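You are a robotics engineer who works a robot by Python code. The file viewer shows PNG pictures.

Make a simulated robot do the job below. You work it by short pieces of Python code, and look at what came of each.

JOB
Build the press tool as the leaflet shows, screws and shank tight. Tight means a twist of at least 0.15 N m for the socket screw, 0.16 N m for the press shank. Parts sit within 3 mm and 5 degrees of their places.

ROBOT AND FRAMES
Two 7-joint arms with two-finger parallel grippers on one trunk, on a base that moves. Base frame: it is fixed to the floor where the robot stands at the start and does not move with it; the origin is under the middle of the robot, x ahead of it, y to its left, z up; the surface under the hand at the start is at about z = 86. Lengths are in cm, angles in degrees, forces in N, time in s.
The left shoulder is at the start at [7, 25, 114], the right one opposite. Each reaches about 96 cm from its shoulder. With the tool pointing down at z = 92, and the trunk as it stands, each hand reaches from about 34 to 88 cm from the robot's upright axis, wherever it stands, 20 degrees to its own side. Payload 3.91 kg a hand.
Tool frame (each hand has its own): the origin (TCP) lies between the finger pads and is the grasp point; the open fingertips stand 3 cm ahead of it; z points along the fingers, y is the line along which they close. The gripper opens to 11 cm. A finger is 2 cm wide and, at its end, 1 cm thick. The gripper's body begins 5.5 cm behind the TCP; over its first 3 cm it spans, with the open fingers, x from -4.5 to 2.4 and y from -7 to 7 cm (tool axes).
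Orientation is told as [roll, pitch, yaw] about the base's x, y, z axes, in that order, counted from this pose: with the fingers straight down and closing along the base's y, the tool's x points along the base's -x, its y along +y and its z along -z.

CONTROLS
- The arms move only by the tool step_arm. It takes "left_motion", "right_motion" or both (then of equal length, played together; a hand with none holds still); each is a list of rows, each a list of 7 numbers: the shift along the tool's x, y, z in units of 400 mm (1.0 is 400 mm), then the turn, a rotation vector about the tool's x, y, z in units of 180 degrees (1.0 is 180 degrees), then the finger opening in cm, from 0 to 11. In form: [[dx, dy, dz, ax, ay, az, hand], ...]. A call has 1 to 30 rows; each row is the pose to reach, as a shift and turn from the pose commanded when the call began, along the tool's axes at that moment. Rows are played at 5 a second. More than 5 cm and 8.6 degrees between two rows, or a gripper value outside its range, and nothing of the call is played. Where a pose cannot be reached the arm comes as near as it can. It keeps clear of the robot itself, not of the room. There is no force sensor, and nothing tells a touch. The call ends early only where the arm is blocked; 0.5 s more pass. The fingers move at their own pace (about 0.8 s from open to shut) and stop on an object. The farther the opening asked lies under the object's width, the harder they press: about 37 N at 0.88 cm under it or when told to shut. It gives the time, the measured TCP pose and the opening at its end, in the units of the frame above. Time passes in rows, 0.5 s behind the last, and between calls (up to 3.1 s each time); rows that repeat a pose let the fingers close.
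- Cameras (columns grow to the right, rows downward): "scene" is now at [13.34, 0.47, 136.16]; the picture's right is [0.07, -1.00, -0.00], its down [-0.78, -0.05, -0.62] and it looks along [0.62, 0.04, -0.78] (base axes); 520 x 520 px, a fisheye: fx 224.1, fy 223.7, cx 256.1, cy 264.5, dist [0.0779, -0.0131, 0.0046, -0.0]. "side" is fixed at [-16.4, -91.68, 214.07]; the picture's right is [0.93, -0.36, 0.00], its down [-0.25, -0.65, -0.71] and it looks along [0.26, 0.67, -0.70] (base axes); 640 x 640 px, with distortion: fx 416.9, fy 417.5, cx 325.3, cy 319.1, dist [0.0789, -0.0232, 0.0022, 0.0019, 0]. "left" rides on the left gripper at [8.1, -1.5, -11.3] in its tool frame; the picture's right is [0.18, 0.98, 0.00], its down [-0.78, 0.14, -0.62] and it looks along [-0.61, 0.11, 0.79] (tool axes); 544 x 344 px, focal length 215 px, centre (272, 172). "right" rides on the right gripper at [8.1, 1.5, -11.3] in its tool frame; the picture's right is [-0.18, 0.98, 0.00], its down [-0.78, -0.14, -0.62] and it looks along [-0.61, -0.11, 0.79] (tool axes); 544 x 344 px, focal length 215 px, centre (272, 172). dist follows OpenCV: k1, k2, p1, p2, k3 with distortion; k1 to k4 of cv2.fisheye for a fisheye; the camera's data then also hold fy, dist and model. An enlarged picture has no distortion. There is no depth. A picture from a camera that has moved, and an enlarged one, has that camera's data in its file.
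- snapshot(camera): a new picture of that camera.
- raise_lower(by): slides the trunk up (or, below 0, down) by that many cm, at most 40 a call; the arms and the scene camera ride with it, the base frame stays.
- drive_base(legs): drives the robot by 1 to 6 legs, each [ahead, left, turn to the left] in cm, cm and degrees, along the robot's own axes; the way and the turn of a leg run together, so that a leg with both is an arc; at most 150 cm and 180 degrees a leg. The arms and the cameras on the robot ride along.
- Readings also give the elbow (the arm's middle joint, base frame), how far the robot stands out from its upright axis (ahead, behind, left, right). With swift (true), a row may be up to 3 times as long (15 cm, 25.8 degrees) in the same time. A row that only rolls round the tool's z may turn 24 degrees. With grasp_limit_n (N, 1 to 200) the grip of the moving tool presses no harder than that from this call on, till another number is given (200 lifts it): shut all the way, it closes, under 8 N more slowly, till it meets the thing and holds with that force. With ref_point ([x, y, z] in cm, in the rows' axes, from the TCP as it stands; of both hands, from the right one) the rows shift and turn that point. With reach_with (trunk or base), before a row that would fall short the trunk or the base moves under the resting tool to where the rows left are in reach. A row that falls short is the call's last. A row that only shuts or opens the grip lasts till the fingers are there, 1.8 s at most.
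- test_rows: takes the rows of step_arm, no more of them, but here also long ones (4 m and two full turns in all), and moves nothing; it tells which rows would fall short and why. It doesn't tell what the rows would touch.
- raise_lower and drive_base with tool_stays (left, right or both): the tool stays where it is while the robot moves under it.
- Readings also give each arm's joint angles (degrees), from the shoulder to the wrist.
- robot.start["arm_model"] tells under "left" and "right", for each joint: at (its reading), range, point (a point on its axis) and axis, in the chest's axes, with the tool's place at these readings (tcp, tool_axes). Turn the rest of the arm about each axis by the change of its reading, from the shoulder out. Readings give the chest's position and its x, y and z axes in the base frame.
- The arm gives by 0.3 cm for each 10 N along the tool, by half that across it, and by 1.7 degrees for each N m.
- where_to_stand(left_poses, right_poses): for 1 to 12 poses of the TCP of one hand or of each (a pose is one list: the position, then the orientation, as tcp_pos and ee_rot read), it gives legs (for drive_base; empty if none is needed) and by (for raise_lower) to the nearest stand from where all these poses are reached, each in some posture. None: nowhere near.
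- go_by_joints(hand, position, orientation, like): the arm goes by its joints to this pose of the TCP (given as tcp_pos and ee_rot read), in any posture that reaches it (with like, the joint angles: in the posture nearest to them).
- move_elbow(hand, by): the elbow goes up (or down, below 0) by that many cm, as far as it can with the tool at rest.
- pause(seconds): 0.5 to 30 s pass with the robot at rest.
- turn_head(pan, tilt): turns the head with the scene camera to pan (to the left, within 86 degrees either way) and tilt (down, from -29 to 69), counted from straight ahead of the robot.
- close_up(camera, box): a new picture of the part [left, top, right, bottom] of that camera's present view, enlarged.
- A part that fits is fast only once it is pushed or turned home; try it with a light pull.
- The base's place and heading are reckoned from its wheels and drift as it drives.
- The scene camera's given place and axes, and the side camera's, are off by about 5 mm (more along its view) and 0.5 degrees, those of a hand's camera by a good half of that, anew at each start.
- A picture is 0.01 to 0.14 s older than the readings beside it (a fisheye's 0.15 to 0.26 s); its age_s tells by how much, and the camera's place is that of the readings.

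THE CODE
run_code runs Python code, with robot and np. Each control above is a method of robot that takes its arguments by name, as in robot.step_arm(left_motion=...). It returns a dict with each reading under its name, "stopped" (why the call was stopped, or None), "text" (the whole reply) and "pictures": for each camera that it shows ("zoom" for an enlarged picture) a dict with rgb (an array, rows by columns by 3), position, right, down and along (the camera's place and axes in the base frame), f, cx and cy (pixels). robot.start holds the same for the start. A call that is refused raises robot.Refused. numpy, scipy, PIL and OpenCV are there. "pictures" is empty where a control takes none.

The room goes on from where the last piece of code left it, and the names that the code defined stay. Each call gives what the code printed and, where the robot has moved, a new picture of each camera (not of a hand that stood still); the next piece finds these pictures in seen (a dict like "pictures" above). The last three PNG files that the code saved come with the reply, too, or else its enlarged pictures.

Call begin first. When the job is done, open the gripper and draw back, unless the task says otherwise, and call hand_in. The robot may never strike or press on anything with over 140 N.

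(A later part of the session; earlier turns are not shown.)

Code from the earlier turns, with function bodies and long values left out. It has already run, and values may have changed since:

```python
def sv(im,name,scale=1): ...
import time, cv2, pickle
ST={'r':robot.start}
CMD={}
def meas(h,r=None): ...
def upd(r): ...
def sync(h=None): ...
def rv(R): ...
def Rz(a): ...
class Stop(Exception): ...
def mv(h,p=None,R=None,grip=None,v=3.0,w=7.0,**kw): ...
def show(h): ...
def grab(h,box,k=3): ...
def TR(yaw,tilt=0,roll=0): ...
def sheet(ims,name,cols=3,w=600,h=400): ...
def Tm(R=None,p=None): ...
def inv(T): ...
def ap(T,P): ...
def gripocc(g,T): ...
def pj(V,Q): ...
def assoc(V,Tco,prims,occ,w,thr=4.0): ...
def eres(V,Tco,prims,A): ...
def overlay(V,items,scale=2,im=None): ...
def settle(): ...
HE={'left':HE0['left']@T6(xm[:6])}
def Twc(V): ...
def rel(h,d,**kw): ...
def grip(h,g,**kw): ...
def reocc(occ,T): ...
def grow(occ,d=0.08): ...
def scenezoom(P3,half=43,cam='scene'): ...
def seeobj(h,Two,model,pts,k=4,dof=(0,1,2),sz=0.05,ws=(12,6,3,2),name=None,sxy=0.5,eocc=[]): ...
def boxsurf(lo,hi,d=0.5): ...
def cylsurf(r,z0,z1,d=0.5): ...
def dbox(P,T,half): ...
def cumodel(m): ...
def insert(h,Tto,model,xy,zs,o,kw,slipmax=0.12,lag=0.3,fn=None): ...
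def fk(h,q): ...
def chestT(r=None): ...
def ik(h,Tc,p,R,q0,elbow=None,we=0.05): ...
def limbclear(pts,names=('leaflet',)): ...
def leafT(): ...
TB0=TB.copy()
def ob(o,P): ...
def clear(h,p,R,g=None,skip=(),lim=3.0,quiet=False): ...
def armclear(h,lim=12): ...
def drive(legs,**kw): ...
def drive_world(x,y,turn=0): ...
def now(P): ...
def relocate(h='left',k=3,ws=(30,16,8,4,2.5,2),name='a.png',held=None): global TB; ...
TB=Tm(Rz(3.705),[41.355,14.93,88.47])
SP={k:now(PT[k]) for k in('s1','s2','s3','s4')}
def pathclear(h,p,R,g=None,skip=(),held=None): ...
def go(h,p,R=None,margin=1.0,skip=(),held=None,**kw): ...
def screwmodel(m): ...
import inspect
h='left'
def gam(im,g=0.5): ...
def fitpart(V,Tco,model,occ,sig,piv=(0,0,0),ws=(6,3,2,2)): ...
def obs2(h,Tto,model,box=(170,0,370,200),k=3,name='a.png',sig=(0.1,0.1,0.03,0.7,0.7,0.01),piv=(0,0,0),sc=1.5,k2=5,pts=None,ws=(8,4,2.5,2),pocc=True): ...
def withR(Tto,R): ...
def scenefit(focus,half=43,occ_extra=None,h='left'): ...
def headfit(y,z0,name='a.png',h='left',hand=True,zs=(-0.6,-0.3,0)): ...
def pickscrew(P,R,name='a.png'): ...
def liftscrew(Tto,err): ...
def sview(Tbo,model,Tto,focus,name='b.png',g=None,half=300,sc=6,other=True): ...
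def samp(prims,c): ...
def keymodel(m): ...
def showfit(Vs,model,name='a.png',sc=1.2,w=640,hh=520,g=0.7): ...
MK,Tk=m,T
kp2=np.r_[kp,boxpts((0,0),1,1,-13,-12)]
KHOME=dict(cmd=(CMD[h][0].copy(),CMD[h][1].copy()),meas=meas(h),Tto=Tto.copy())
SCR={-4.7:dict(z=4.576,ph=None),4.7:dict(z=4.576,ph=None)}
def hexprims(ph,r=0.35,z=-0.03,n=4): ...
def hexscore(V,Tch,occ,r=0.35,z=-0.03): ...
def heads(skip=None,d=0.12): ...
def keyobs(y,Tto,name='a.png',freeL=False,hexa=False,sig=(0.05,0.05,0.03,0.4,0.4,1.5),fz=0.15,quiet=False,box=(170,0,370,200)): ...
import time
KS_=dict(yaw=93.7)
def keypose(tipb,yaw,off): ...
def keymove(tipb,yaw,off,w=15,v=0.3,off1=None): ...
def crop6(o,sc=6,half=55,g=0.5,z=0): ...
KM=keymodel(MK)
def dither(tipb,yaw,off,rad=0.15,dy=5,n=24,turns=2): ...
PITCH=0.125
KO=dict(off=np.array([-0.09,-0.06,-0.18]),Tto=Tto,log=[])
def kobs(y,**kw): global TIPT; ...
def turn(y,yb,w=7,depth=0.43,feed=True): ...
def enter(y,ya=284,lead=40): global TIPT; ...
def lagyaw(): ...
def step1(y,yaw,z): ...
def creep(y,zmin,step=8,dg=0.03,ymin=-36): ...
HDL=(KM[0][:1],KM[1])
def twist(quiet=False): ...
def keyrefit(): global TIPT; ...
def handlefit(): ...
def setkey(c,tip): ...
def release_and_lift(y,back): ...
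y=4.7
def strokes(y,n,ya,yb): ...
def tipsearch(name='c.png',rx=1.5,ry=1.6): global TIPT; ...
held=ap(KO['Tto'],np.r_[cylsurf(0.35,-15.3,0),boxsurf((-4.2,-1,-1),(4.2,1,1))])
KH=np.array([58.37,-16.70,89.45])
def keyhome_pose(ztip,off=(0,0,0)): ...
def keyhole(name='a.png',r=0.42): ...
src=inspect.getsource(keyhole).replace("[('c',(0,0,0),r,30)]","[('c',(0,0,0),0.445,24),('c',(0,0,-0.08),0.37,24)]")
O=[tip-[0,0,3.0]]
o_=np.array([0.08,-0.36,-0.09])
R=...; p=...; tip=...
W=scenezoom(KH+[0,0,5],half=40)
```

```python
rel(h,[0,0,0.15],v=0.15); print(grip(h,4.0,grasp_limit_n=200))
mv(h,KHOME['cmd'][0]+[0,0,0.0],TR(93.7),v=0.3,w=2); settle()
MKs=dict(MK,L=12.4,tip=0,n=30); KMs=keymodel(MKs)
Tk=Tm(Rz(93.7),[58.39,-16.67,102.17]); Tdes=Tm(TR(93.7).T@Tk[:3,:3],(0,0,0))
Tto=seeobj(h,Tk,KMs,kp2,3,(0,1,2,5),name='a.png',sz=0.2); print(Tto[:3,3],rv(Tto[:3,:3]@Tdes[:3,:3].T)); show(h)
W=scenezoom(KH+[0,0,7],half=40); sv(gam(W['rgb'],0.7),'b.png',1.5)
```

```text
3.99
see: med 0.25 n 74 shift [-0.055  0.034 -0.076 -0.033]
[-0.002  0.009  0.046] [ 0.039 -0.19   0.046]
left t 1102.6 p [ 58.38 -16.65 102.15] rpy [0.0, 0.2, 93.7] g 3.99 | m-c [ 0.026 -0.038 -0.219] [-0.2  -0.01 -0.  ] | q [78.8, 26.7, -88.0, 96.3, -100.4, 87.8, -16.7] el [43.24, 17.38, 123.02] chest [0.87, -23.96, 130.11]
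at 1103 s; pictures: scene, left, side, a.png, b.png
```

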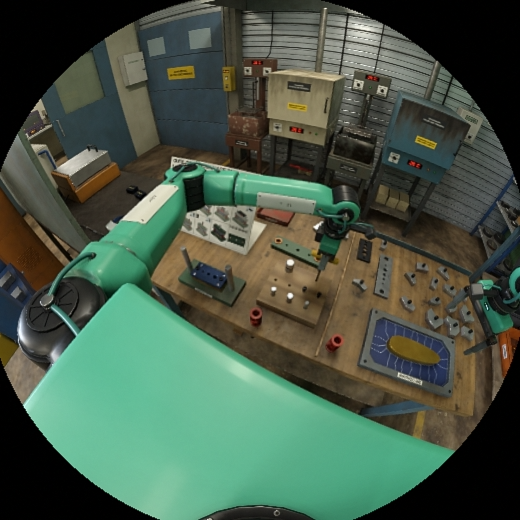

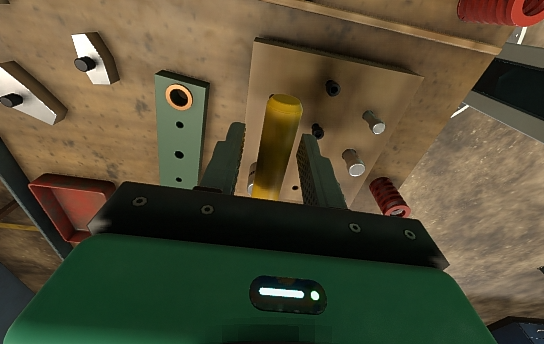

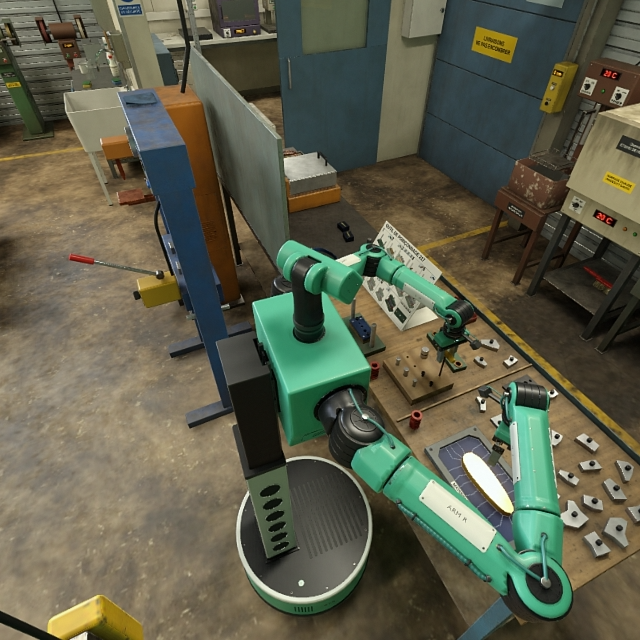

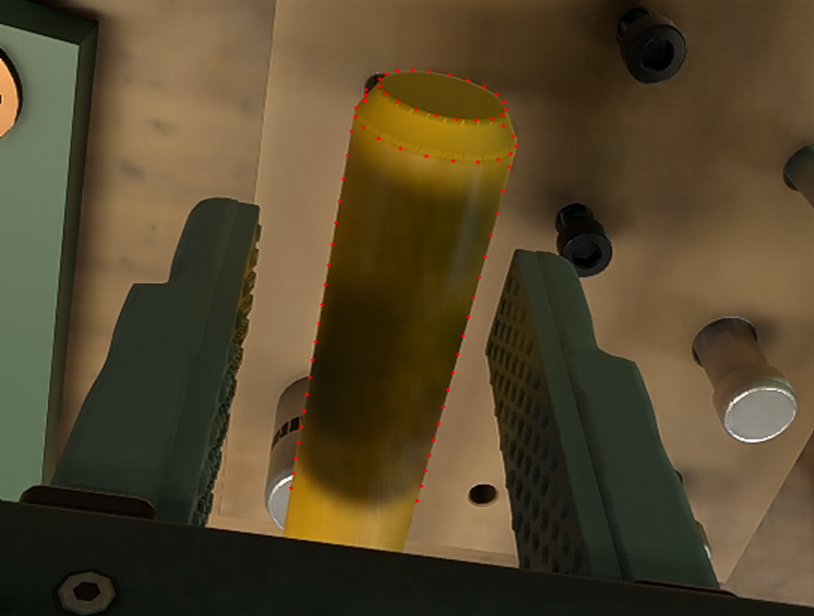

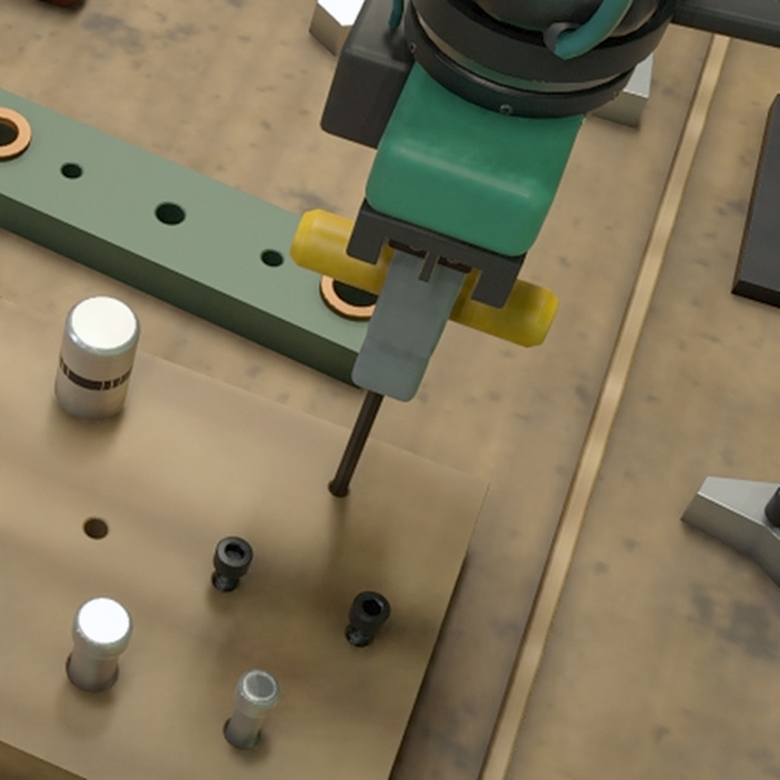

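```python
print(grip(h,0,grasp_limit_n=200))
rel(h,[0,0,1.0],v=0.3); rel(h,[0,0,4.5],v=0.6); settle()
setkey(np.array([0.0,-0.02,0.05]),np.array([-0.06,0.0,15.38]))
V=grab(h,(215,60,335,205),4); Tcp,e,n,x=fitpart(V,inv(HE[h])@KO['Tto'],KM,[],(0.05,0.05,0.03,0.5,0.5,0.5),ws=(6,4,2,2)); KO['Tto']=HE[h]@Tcp; TIPT=ap(KO['Tto'],[0,0,-15.33]); print(e,n,KO['Tto'][:3,3],TIPT)
held=ap(KO['Tto'],np.r_[cylsurf(0.35,-15.3,0),boxsurf((-4.2,-1,-1),(4.2,1,1))])
c=CMD[h][0]; go(h,[c[0],c[1],119.5],held=held,v=1.5); go(h,[50,2,119.5],TR(93.7),held=held)
drive([[-7,0,0]]); settle(); sync()
go(h,[42,8,119],TR(93.7),held=held); settle(); show(h); armclear(h)
V=relocate(held=(KO['Tto'],KM)); TB[2,3]=88.47; ST['drift']=TB0@inv(TB)
```

```text
1.87
0.43014167437838585 45 [-0.016 -0.056  0.049] [ 0.208  0.036 15.377]
robot [-6.7, -24.06, 0.2] L [43.18, 2.13, 119.15] [24.15, 33.25, 130.23] R [41.07, -54.98, 112.94] [18.56, -84.53, 126.44]
left t 1117.1 p [ 42.13   8.07 118.93] rpy [0.1, 0.2, 93.7] g 1.87 | m-c [ 0.13  0.07 -0.07] [-0.21  0.09 -0.  ] | q [87.1, 64.3, -73.4, 118.7, -84.3, 102.6, -31.5] el [19.26, 36.24, 129.82] chest [-6.33, -23.79, 130.05]
arm clear [(11.0, 'upper', 'partition')]
relocate med 0.18 n 176 [-0.026  0.065  0.005  0.037]
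TB [41.325 14.993 88.475  0.     0.     3.742] drift [-0.009  0.03  -0.016  0.     0.    -0.243]
at 1117 s; pictures: scene, right, left, side, a.png
```

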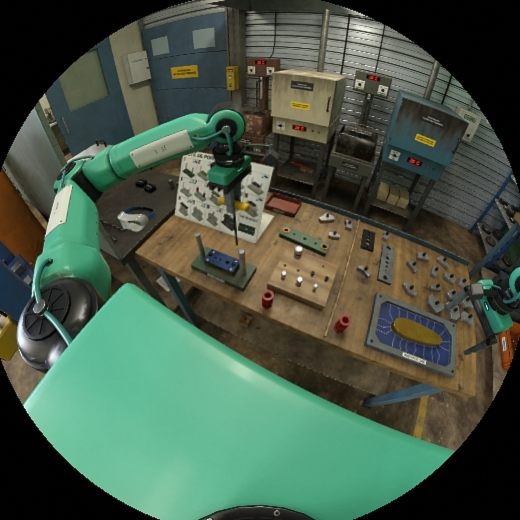

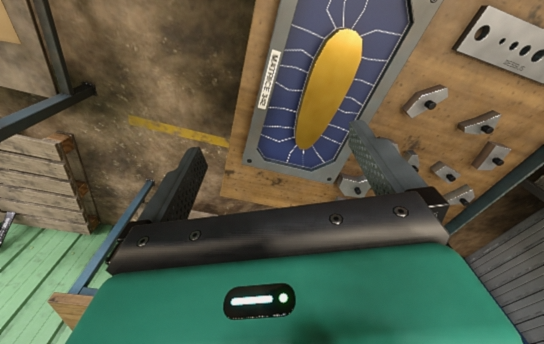

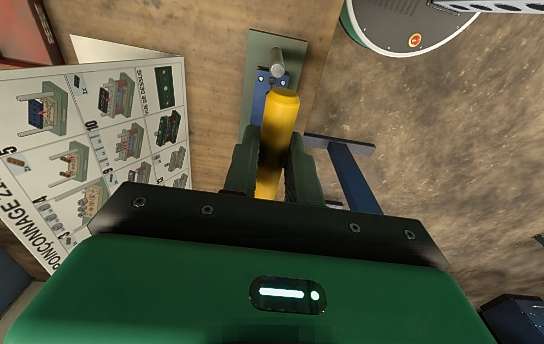

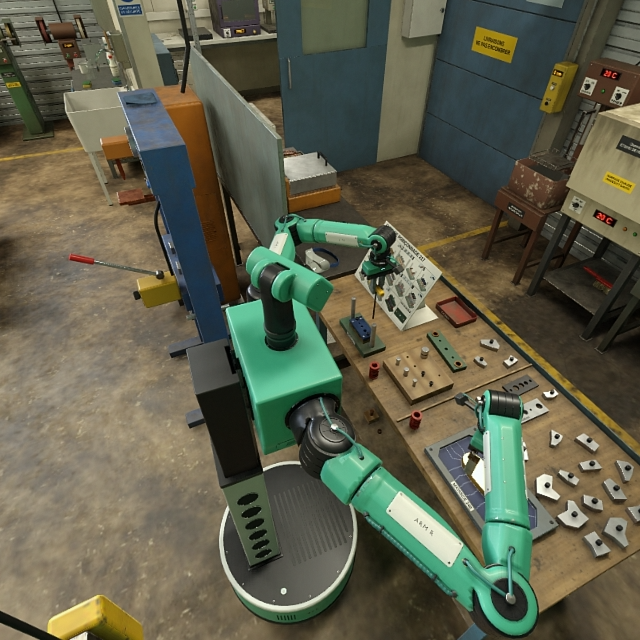

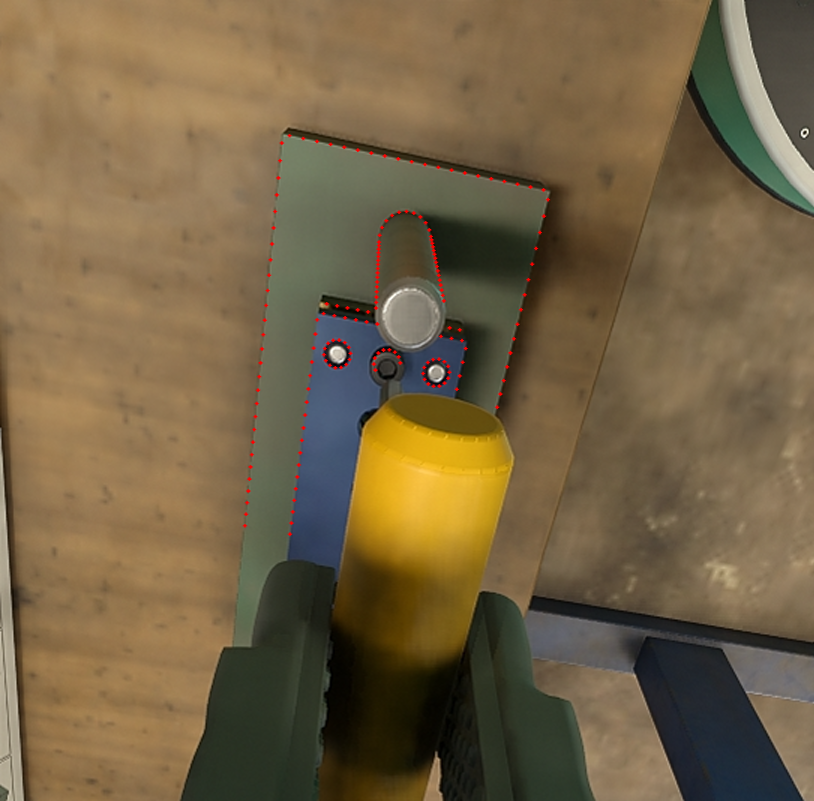

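```python
KS_['yaw']=93.7; KO['off']=np.array([0,0,-0.1]); SCR[y]['c']=np.array([0.02,4.685])
p,R=keypose([*SCR[y]['c'],15.5],93.7,KO['off']); go(h,p,R,held=held)
keymove([*SCR[y]['c'],6.5],93.7,KO['off'],v=1.0); show(h)
def handlefit(name=None):
    V=grab(h,(215,60,345,205),3); best=None
    for dx in(-0.3,0,0.3,0.6):
        T0=Tm(TR(0).T@Rz(0),[dx,-0.03,0]); T0[:3,:3]=np.diag([-1.,1,-1])
        Tcp,e,n,x=fitpart(V,inv(HE[h])@T0,HDL,[],(0.3,0.15,0.2,0.3,1.0,5),ws=(12,8,4,2,2))
        A=assoc(V,Tcp,HDL[0],HDL[1]+gripocc(V['g'],HE[h]@Tcp),2,3); sc=(np.exp(-(eres(V,Tcp,HDL[0],A)/0.6)**2)*A['wt']**2).sum()
        if best is None or sc>best[0]: best=(sc,Tcp)
    if name: sv(overlay(dict(V,rgb=gam(V['rgb'],0.7)),[(best[1],HDL[0],HDL[1])],2),name)
    return HE[h]@best[1]
T=handlefit('b.png'); print(T[:3,3],rv(T[:3,:3]@np.diag([-1.,1,-1])))
setkey(T[:3,3],T[:3,3]+[-0.05,0.05,15.33]); ST['scorr']=ST['scorr']
W=scenefit([0,2,5])
for i in range(2):
    o=keyobs(y,KO['Tto'],hexa=True,name='a.png',sig=(0.1,0.1,0.1,0.7,0.7,1.5)); KO['Tto']=o['Tto']
print(KO['Tto'][:3,3])
```

```text
left t 1121.6 p [ 41.25  19.95 110.42] rpy [0.1, 0.2, 93.7] g 1.87 | m-c [ 0.188  0.071 -0.027] [-0.21  0.09 -0.  ] | q [75.8, 78.7, -75.0, 115.2, -92.0, 92.0, -50.3] el [9.57, 39.89, 128.13] chest [-6.3, -23.75, 130.01]
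[ 0.188 -0.132  0.461] [ 0.001 -1.102  1.284]
scene base 0.31/421
0.17/193 0.56/55 1.67/16 0.22/62 0.30/414 0.60/82 0.49/71
tip [0.082 5.025 5.739] head [0.018 4.676 4.239] keyhex 59.4 hex 27.0/26/0.09 | tip in tool [-0.077  0.125 16.154] twist -0.6 g 1.87 | off [ 0.147  0.064 -0.085] lean [ 0.74 -0.4 ] 
0.16/193 0.35/55 0.30/15 0.20/62 0.28/413 0.53/82 0.50/71
tip [0.11  5.021 5.489] head [0.017 4.676 4.24 ] keyhex 59.8 hex 26.9/26/0.09 | tip in tool [-0.074  0.097 16.402] twist -0.2 g 1.87 | off [ 0.147  0.064 -0.086] lean [ 0.52 -0.13] 
[ 0.021 -0.042  1.073]
at 1122 s; pictures: scene, left, side, b.png, a.png
```

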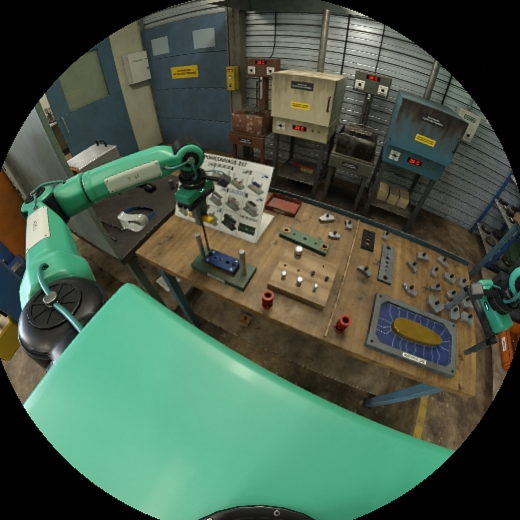

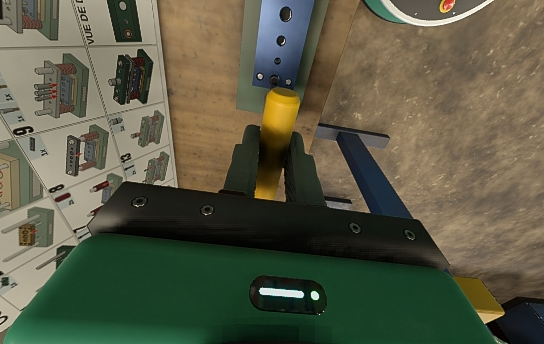

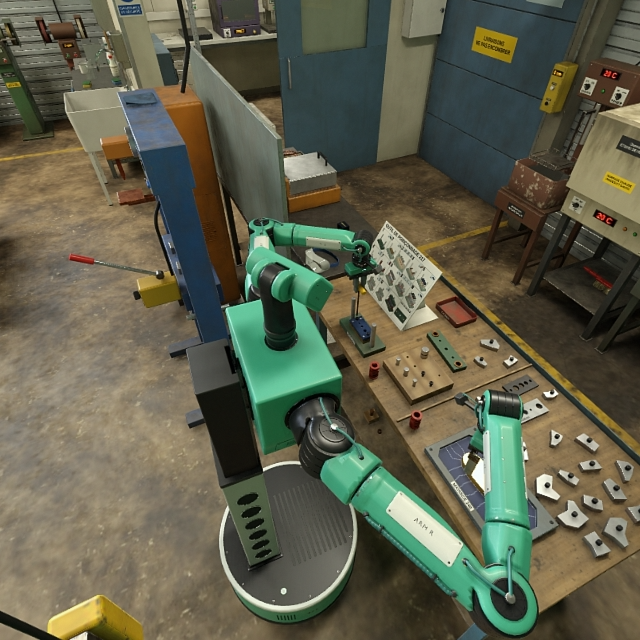

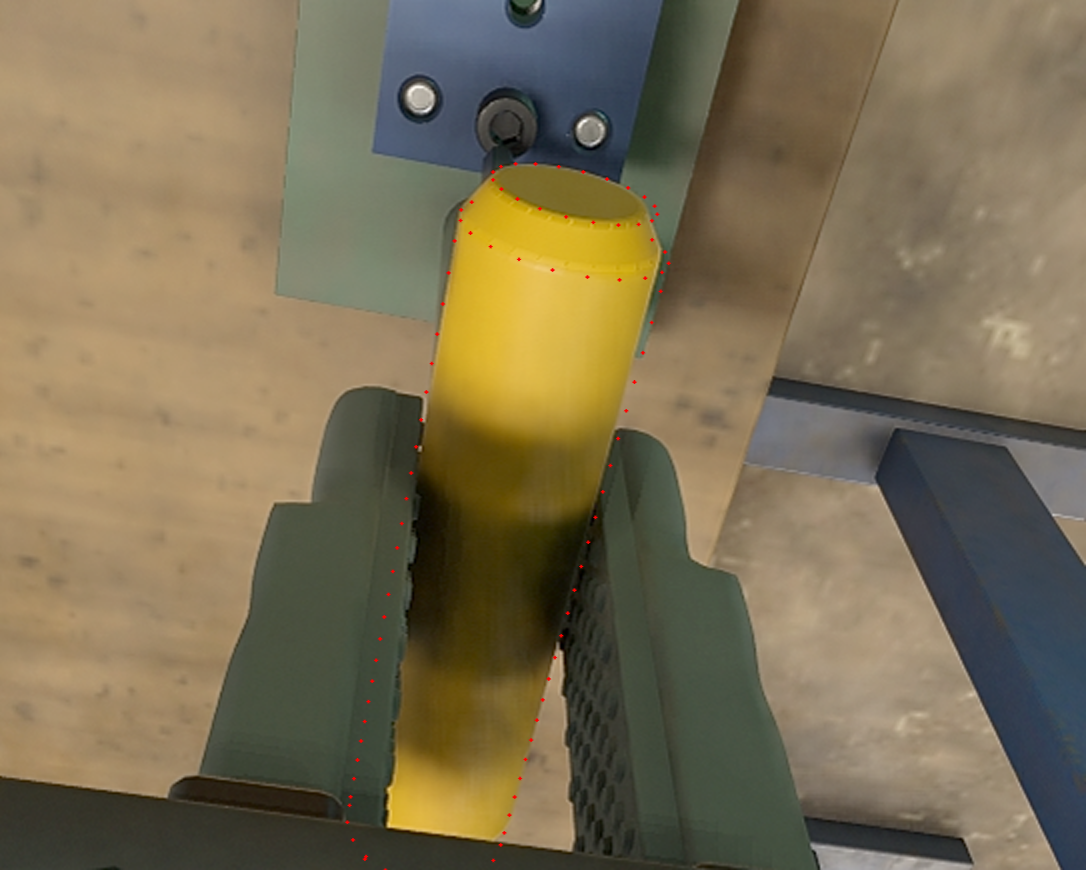

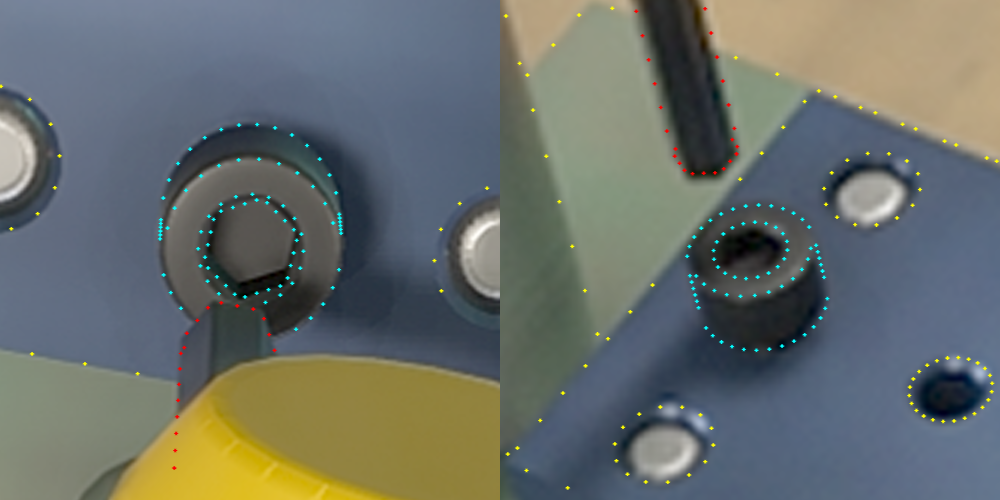

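```python
for i in range(2):
    o=keyobs(y,KO['Tto'],hexa=True,name='a.png',sig=(0.1,0.1,0.3,0.7,0.7,1.5)); KO['Tto']=o['Tto']
print(KO['Tto'][:3,3]); TIPT=o['tipt'].copy(); SCR[y]['z']=o['head'][2]; KO['off']=o['off']
V=grab(h,(215,60,335,205),4); sv(overlay(dict(V,rgb=gam(V['rgb'],0.7)),[(inv(HE[h])@KO['Tto'],KM[0],KM[1])],1.5),'b.png')
W=scenezoom(now(np.array([52,-12,89.5])),half=45); im=gam(W['rgb'],0.7).copy()
corr=W['Twc']@inv(W['Twc']@(inv(W['Twc'])@TB@ST['scorr'])@inv(TB))
Tsw=inv(W['Twc'])@TB@ST['scorr']@inv(TB)
P=np.array([now(np.r_[SP['s1'][:2]+[-.1,-.05],89.45]),now(np.r_[SP['s2'][:2]+[-.09,-.04],89.45]),KH,now(np.array([46.41,-6.4,92.85])),now(np.array([47.08,-17.35,92.85]))])
for u in pj(W,ap(Tsw,P)): cv2.circle(im,(int(u[0]),int(u[1])),2,(255,0,0),-1)
sv(im,'c.png',1.7)
```

```text
0.14/193 0.41/54 0.16/16 0.19/62 0.29/412 0.42/83 0.47/71
tip [0.112 5.054 5.378] head [0.018 4.678 4.238] keyhex 59.8 hex 26.9/26/0.09 | tip in tool [-0.111  0.097 16.532] twist -0.2 g 1.87 | off [ 0.15   0.06  -0.067] lean [ 0.45 -0.15] 
0.14/193 0.40/54 0.15/16 0.21/62 0.29/412 0.41/83 0.47/71
tip [0.113 5.056 5.369] head [0.018 4.679 4.235] keyhex 59.8 hex 26.8/26/0.10 | tip in tool [-0.114  0.097 16.543] twist -0.2 g 1.87 | off [ 0.15   0.059 -0.065] lean [ 0.45 -0.15] 
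[-0.017 -0.018  1.214]
at 1122 s; pictures: a.png, b.png, c.png
```

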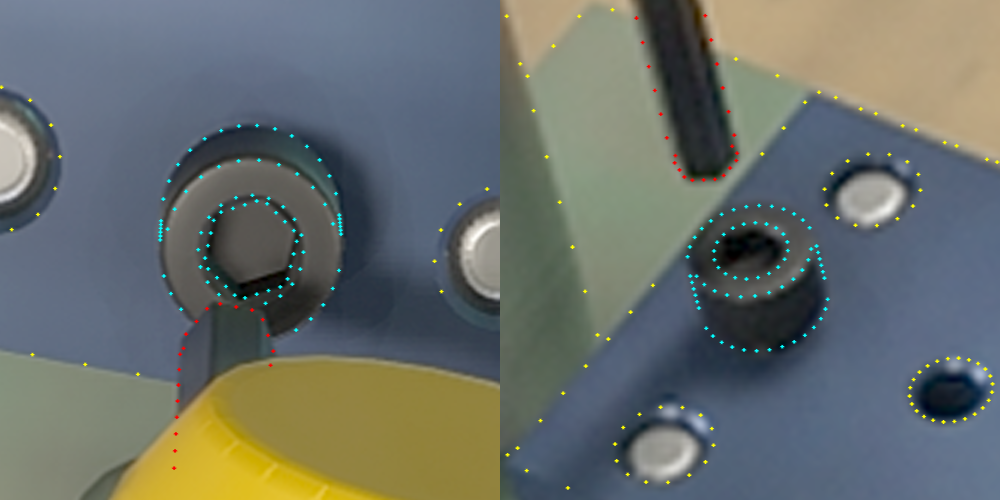

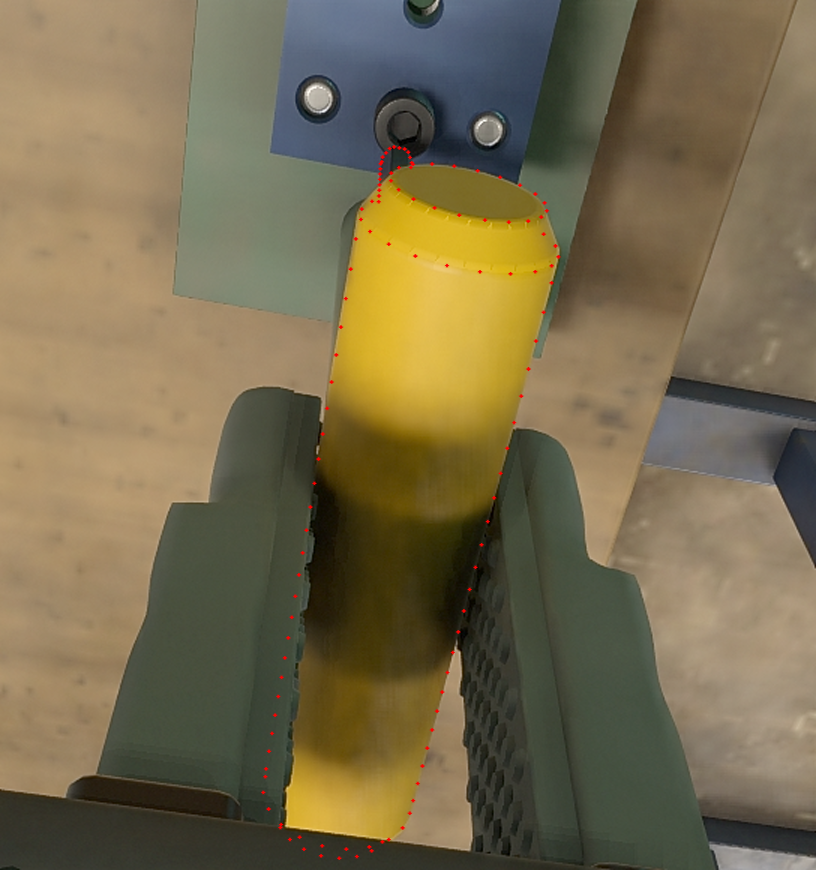

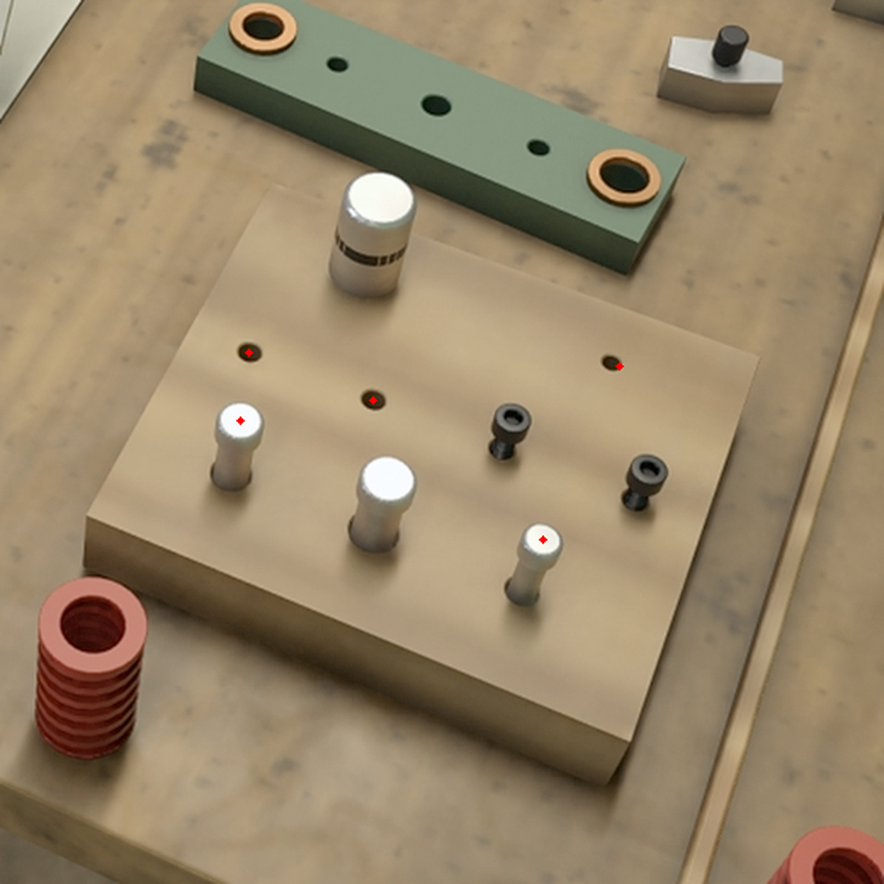

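```python
def kobs(y,**kw):
    for i in range(3):
        T0=KO['Tto']; o=keyobs(y,T0,quiet=True,sig=(0.07,0.07,0.1,0.7,0.7,1.5),**kw); KO['Tto']=o['Tto']
        if np.linalg.norm(o['tipt']-ap(T0,[0,0,-MK['L']]))<0.12: break
    SCR[y]['z']=o['head'][2]; SCR[y]['c']=o['head'][:2]; KO['o']=o; return o
def enter(y,ya,lead=66,back=0):
    global TIPT
    z=SCR[y]['z']; c=SCR[y]['c']
    if back: keymove([*c,z-0.36],KS_['yaw']+back,KO['off'],w=3)
    keymove([*c,z+0.8],KS_['yaw'],KO['off'],v=0.15); keymove([*c,z+0.8],ya,KO['off'],w=15); keymove([*c,z+0.3],ya,KO['off'],v=0.15)
    for i in range(4):
        o=kobs(y,name=None); TIPT=o['tipt'].copy(); KO['off']=0.4*KO['off']+0.6*o['off']; z=SCR[y]['z']
        if np.hypot(*(o['tip']-o['head'])[:2])<0.09: break
        keymove([*c,z+0.27],ya,KO['off'],v=0.1)
    keymove([*c,z-0.28],ya,KO['off'],v=0.1)
    keymove([*c,z-0.36],ya-lead,KO['off'],w=4)
    o=kobs(y,name='c.png'); d=o['head']-o['tip']
    if d[2]<0.2 or np.hypot(*d[:2])>0.13: raise Stop('not in %s'%d)
def strokes(y,n,ya,yb):
    ims=[]
    for i in range(n):
        enter(y,ya,back=(2.5 if KS_['yaw']<0 else 0)); turn(y,yb,w=6,depth=0.4); show(h); o=kobs(y,name='b.png'); ims.append(o['im'])
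        if o['head'][2]-o['tip'][2]<0.2 or abs(o['twist'])>1.5 or np.hypot(*(o['tip']-o['head'])[:2])>0.13: print('CHECK'); break
strokes(y,2,302,-16)
```

```text
tip [0.027 4.846 4.603] head [0.015 4.685 4.286] keyhex 27.8  | tip in tool [-0.095  0.099 16.518] twist -0.4 g 1.87 | off [ 0.155  0.203 -0.023] lean [-0.51 -0.01] 
tip [0.077 4.669 4.63 ] head [0.019 4.683 4.291] keyhex 27.8  | tip in tool [-0.093  0.096 16.508] twist -0.4 g 1.87 | off [0.215 0.134 0.024] lean [-0.51 -0.01] 
tip [0.02  4.702 3.901] head [0.01  4.695 4.26 ] keyhex 22.1  | tip in tool [-0.107  0.125 16.499] twist -0.2 g 1.87 | off [ 0.173  0.184 -0.039] lean [0.15 0.52] 
left t 1146.2 p [ 40.69  19.53 108.7 ] rpy [0.1, -0.1, -16.0] g 1.87 | m-c [-0.033  0.057 -0.051] [ 0.07 -0.12  0.  ] | q [61.8, 77.8, -61.8, 116.2, -95.1, 92.9, -159.2] el [9.56, 39.73, 126.05] chest [-6.44, -23.78, 130.25]
tip [0.016 4.656 3.867] head [0.015 4.688 4.203] keyhex 10.3  | tip in tool [-0.164  0.086 16.501] twist -0.1 g 1.87 | off [0.133 0.129 0.087] lean [-0.76 -0.29] 
tip [0.039 4.659 4.488] head [0.017 4.685 4.215] keyhex 27.8  | tip in tool [-0.143  0.117 16.511] twist -0.4 g 1.87 | off [ 0.171  0.143 -0.013] lean [-0.64  0.2 ] 
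tip [0.003 4.675 3.812] head [0.01  4.691 4.175] keyhex 22.3  | tip in tool [-0.09   0.184 16.486] twist -0.2 g 1.87 | off [ 0.083  0.121 -0.076] lean [-0.39  0.55] 
left t 1172.8 p [ 40.93  19.48 108.69] rpy [0.1, 0.3, -15.9] g 1.87 | m-c [0.251 0.02  0.012] [0.18 0.26 0.1 ] | q [62.6, 77.6, -62.0, 116.1, -94.6, 93.6, -159.1] el [9.95, 40.29, 125.81] chest [-6.33, -23.78, 129.46]
tip [0.011 4.656 3.778] head [0.014 4.689 4.094] keyhex 10.4  | tip in tool [-0.242  0.121 16.492] twist -0.0 g 1.87 | off [0.086 0.131 0.063] lean [-0.72 -0.37] 
tip [0.011 4.655 3.781] head [0.012 4.689 4.094] keyhex 10.5  | tip in tool [-0.244  0.119 16.49 ] twist -0.0 g 1.87 | off [0.086 0.131 0.064] lean [-0.72 -0.36]
at 1173 s; pictures: scene, left, side, c.png, b.png
```

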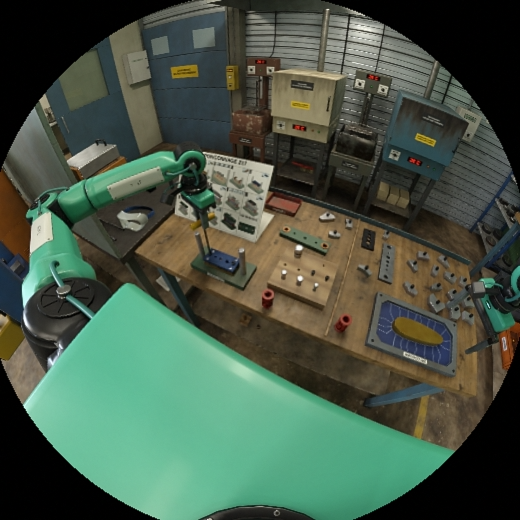

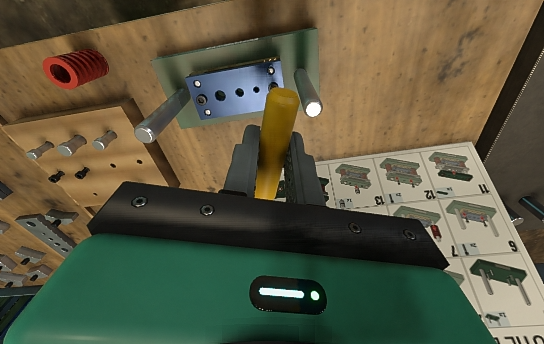

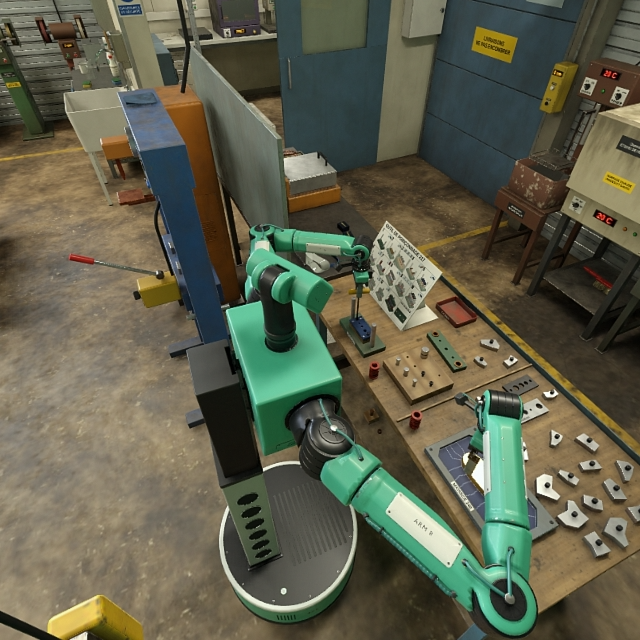

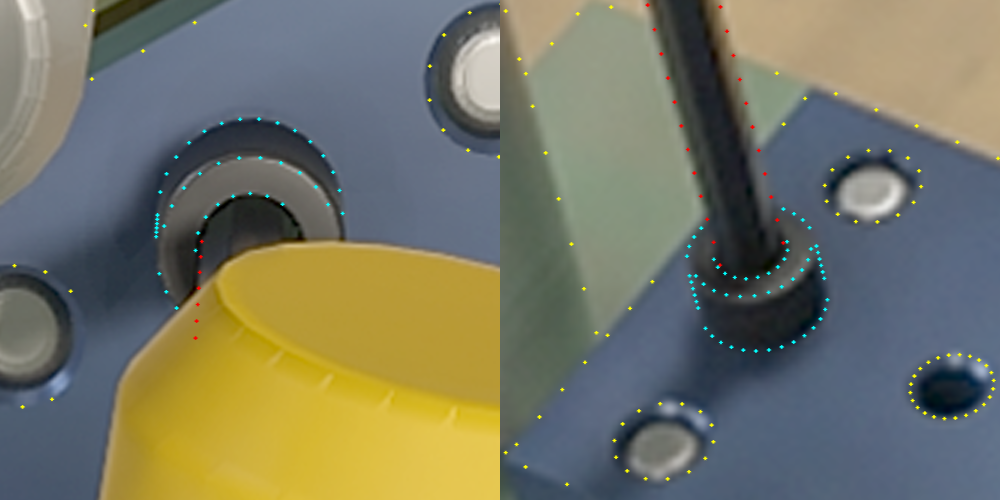

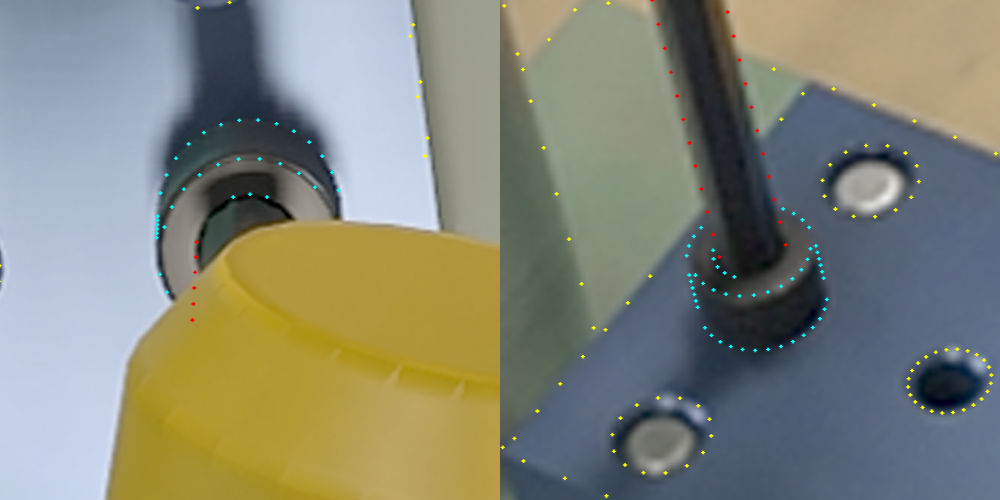

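```python
def creep2(y,zmin,ymin,step=7,lim=1.6,tmax=200):
    z0=SCR[y]['z']; y0=KS_['yaw']; log=[]; t0=time.time(); tw=0; hit=False
    while KS_['yaw']-3>=ymin and time.time()-t0<tmax:
        yaw=max(ymin,KS_['yaw']-(step if tw<0.45 else 4)); g,lag=step1(y,yaw,max(zmin,z0-PITCH*(y0-yaw)/360)-0.39); tw,im=twist(True); log.append((round(yaw),round(float(tw),2),g,round(float(lag),1)))
        if tw>lim: hit=True; break
    print(log); sv(im,'a.png'); return hit
enter(y,302,back=2.5,lead=50); hit=creep2(y,3.98,-16); print(hit); show(h); o=kobs(y,name='b.png')
```

```text
tip [0.059 4.587 4.339] head [0.017 4.687 4.101] keyhex 27.9  | tip in tool [-0.22   0.143 16.506] twist -0.4 g 1.87 | off [ 0.169  0.095 -0.069] lean [-0.99  0.39] 
tip [-0.042  4.617  4.309] head [0.017 4.688 4.101] keyhex 27.9  | tip in tool [-0.225  0.145 16.516] twist -0.4 g 1.87 | off [ 0.119  0.041 -0.097] lean [-0.97  0.37] 
tip [-0.019  4.678  4.402] head [0.015 4.688 4.102] keyhex 27.8  | tip in tool [-0.225  0.141 16.524] twist -0.4 g 1.87 | off [ 0.113  0.059 -0.036] lean [-0.97  0.4 ] 
tip [0.026 4.717 3.824] head [0.009 4.697 4.068] keyhex 38.3  | tip in tool [-0.204  0.143 16.507] twist -0.2 g 1.87 | off [0.126 0.073 0.012] lean [-0.25  0.81] 
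[(245, -0.28, 1.87, -0.1), (238, -0.24, 1.87, 0.1), (231, -0.23, 1.87, 0.1), (224, -0.05, 1.87, 0.2), (217, -0.11, 1.87, 0.1), (210, -0.05, 1.87, -0.0), (203, -0.01, 1.87, 0.0), (196, -0.09, 1.87, 0.2), (189, -0.3, 1.87, -0.3), (182, -0.27, 1.87, -0.1), (175, -0.27, 1.87, -0.1), (168, -0.32, 1.87, -0.3), (161, -0.22, 1.87, -0.2), (154, -0.29, 1.87, 0.2), (147, -0.3, 1.87, -0.1), (140, -0.37, 1.87, -0.1), (133, 0.16, 1.87, 0.1), (126, -0.14, 1.87, -0.0), (119, -0.24, 1.87, 0.1), (112, -0.17, 1.87, 0.1), (105, -0.13, 1.87, 0.1), (98, -0.06, 1.87, -0.1), (91, -0.14, 1.87, -0.2), (84, -0.15, 1.87, -0.1), (77, -0.13, 1.87, 0.1), (70, -0.12, 1.87, 0.0), (63, -0.15, 1.87, 0.2), (56, -0.08, 1.87, 0.1), (49, -0.12, 1.87, -0.2), (42, -0.16, 1.87, -0.1), (35, -0.18, 1.87, 0.1), (28, -0.17, 1.87, -0.1), (21, -0.09, 1.87, 0.2), (14, -0.11, 1.87, 0.2), (7, -0.08, 1.87, 0.1), (0, -0.01, 1.87, 0.0), (-7, -0.01, 1.87, 0.0), (-14, -0.02, 1.87, 0.1)]
False
left t 1213.9 p [ 40.7   19.61 108.64] rpy [-0.2, 0.0, -13.9] g 1.87 | m-c [0.049 0.075 0.004] [-0.19  0.05  0.1 ] | q [64.3, 78.3, -64.1, 116.2, -94.2, 92.6, -157.3] el [9.46, 39.99, 126.25] chest [-6.26, -23.67, 129.59]
tip [-0.001  4.648  3.73 ] head [0.01  4.682 4.019] keyhex 12.5  | tip in tool [-0.259  0.123 16.497] twist 0.1 g 1.87 | off [0.089 0.039 0.06 ] lean [-0.96 -0.11]
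at 1214 s; pictures: scene, side, c.png, a.png, b.png
```

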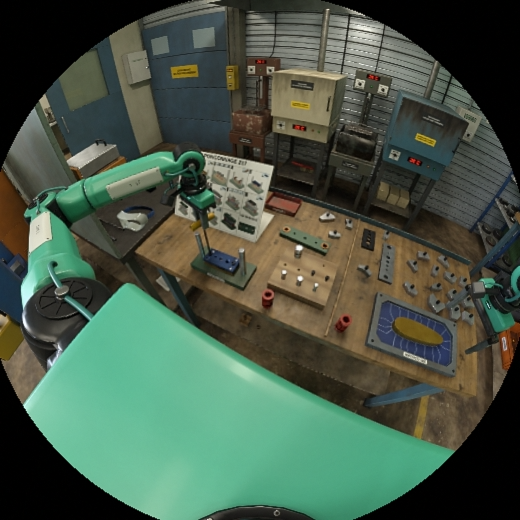

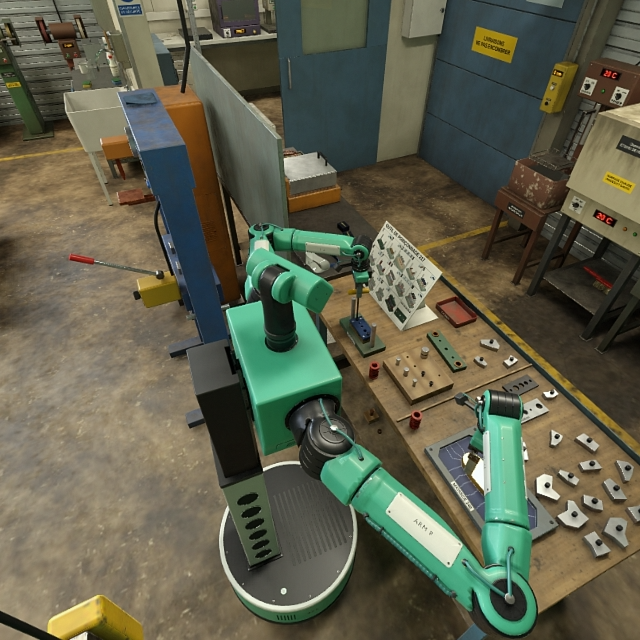

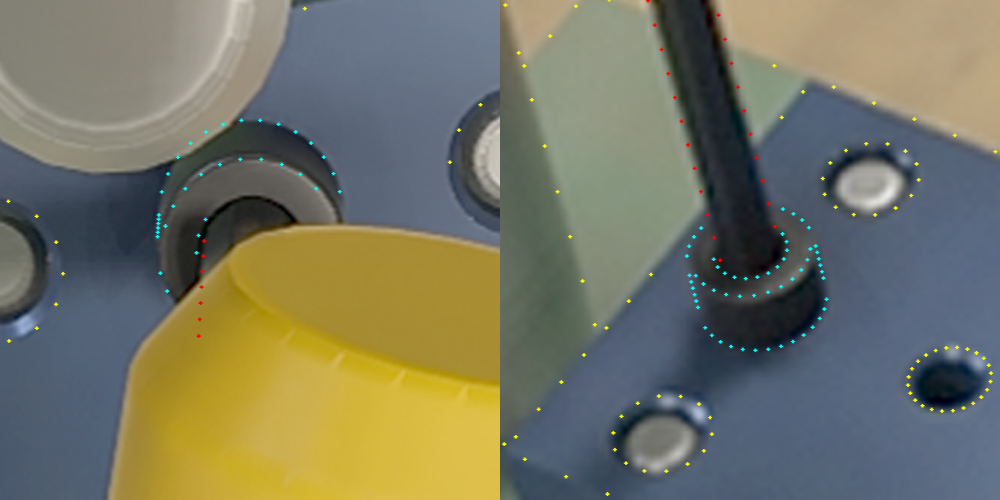

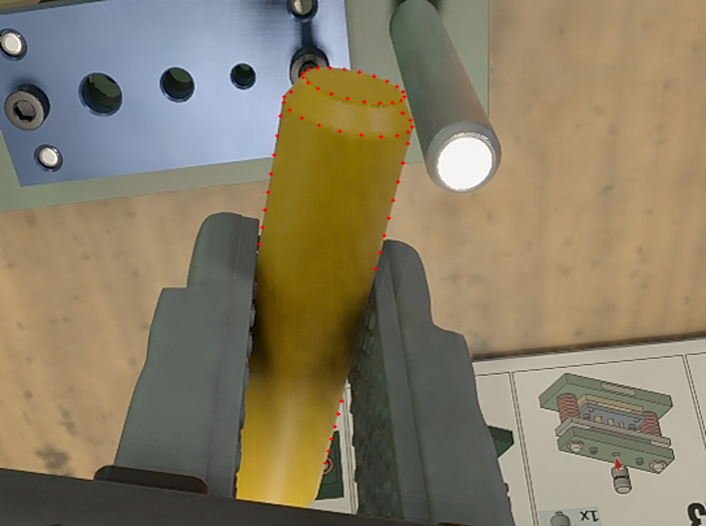

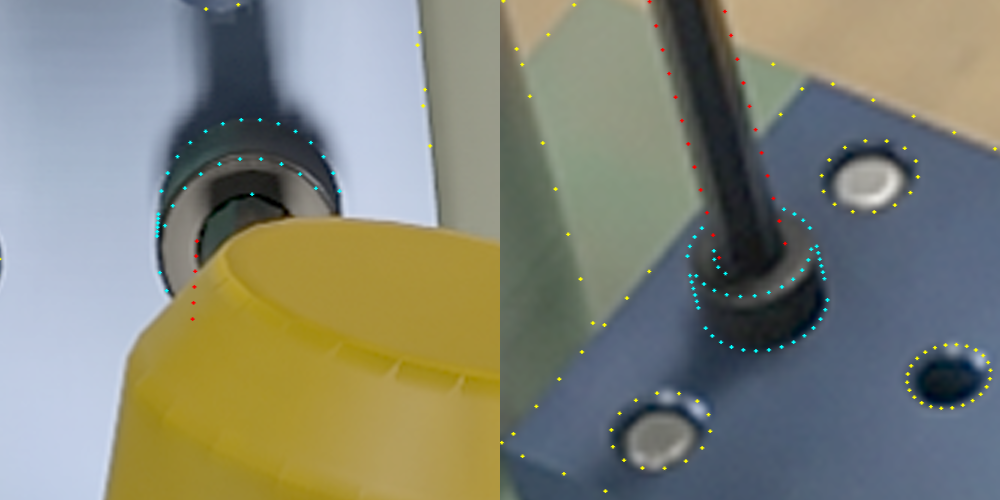

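```python
enter(y,298,back=2.5,lead=16); hit=creep2(y,3.98,100,step=6); print(hit); show(h)
```

```text
tip [0.203 4.434 4.298] head [0.012 4.686 3.974] keyhex 23.9  | tip in tool [-0.597  0.145 16.57 ] twist -0.5 g 1.86 | off [ 0.154  0.155 -0.028] lean [-1.08  1.53] 
tip [0.194 4.313 4.276] head [0.01  4.692 3.958] keyhex 23.9  | tip in tool [-0.704  0.087 16.6  ] twist -0.5 g 1.86 | off [ 0.155  0.155 -0.019] lean [-1.09  2.1 ] 
tip [0.19  4.311 4.264] head [0.011 4.685 3.976] keyhex 23.9  | tip in tool [-0.705  0.083 16.609] twist -0.5 g 1.86 | off [ 0.154  0.156 -0.023] lean [-1.08  2.11] 
tip [-0.083  4.537  4.369] head [0.017 4.699 3.937] keyhex 23.8  | tip in tool [-0.787  0.03  16.598] twist -0.6 g 1.86 | off [0.067 0.065 0.076] lean [-1.01  2.48] 
tip [0.103 4.68  4.203] head [0.008 4.698 3.953] keyhex 23.8  | tip in tool [-0.806  0.02  16.614] twist -0.6 g 1.86 | off [0.19  0.112 0.045] lean [-1.38  2.37] 
tip [0.101 4.684 4.228] head [0.007 4.699 3.959] keyhex 23.8  | tip in tool [-0.803  0.02  16.603] twist -0.6 g 1.86 | off [0.244 0.108 0.034] lean [-1.39  2.36] 
tip [0.285 4.574 3.659] head [0.004 4.697 3.901] keyhex 8.0  | tip in tool [-1.016  0.319 16.551] twist -0.3 g 1.86 | off [0.153 0.163 0.044] lean [-1.57  3.23] 
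tip [0.416 4.669 3.687] head [0.004 4.698 3.9  ] keyhex 8.0  | tip in tool [-0.943  0.462 16.524] twist -0.3 g 1.86 | off [0.153 0.163 0.045] lean [-2.09  2.93] 
tip [0.525 4.775 3.693] head [0.004 4.698 3.902] keyhex 8.0  | tip in tool [-0.854  0.585 16.518] twist -0.3 g 1.86 | off [0.153 0.163 0.045] lean [-2.5   2.57] 
Traceback (most recent call last):
  File "code152", line 1, in <module>
    enter(y,298,back=2.5,lead=16); hit=creep2(y,3.98,100,step=6); print(hit); show(h)
    ~~~~~^^^^^^^^^^^^^^^^^^^^^^^^
  File "code150", line 18, in enter
    if d[2]<0.2 or np.hypot(*d[:2])>0.13: raise Stop('not in %s'%d)
                                          ^^^^^^^^^^^^^^^^^^^^^^^^^
Stop: not in [-0.521 -0.077  0.209]
at 1233 s; pictures: scene, left, side, c.png
```

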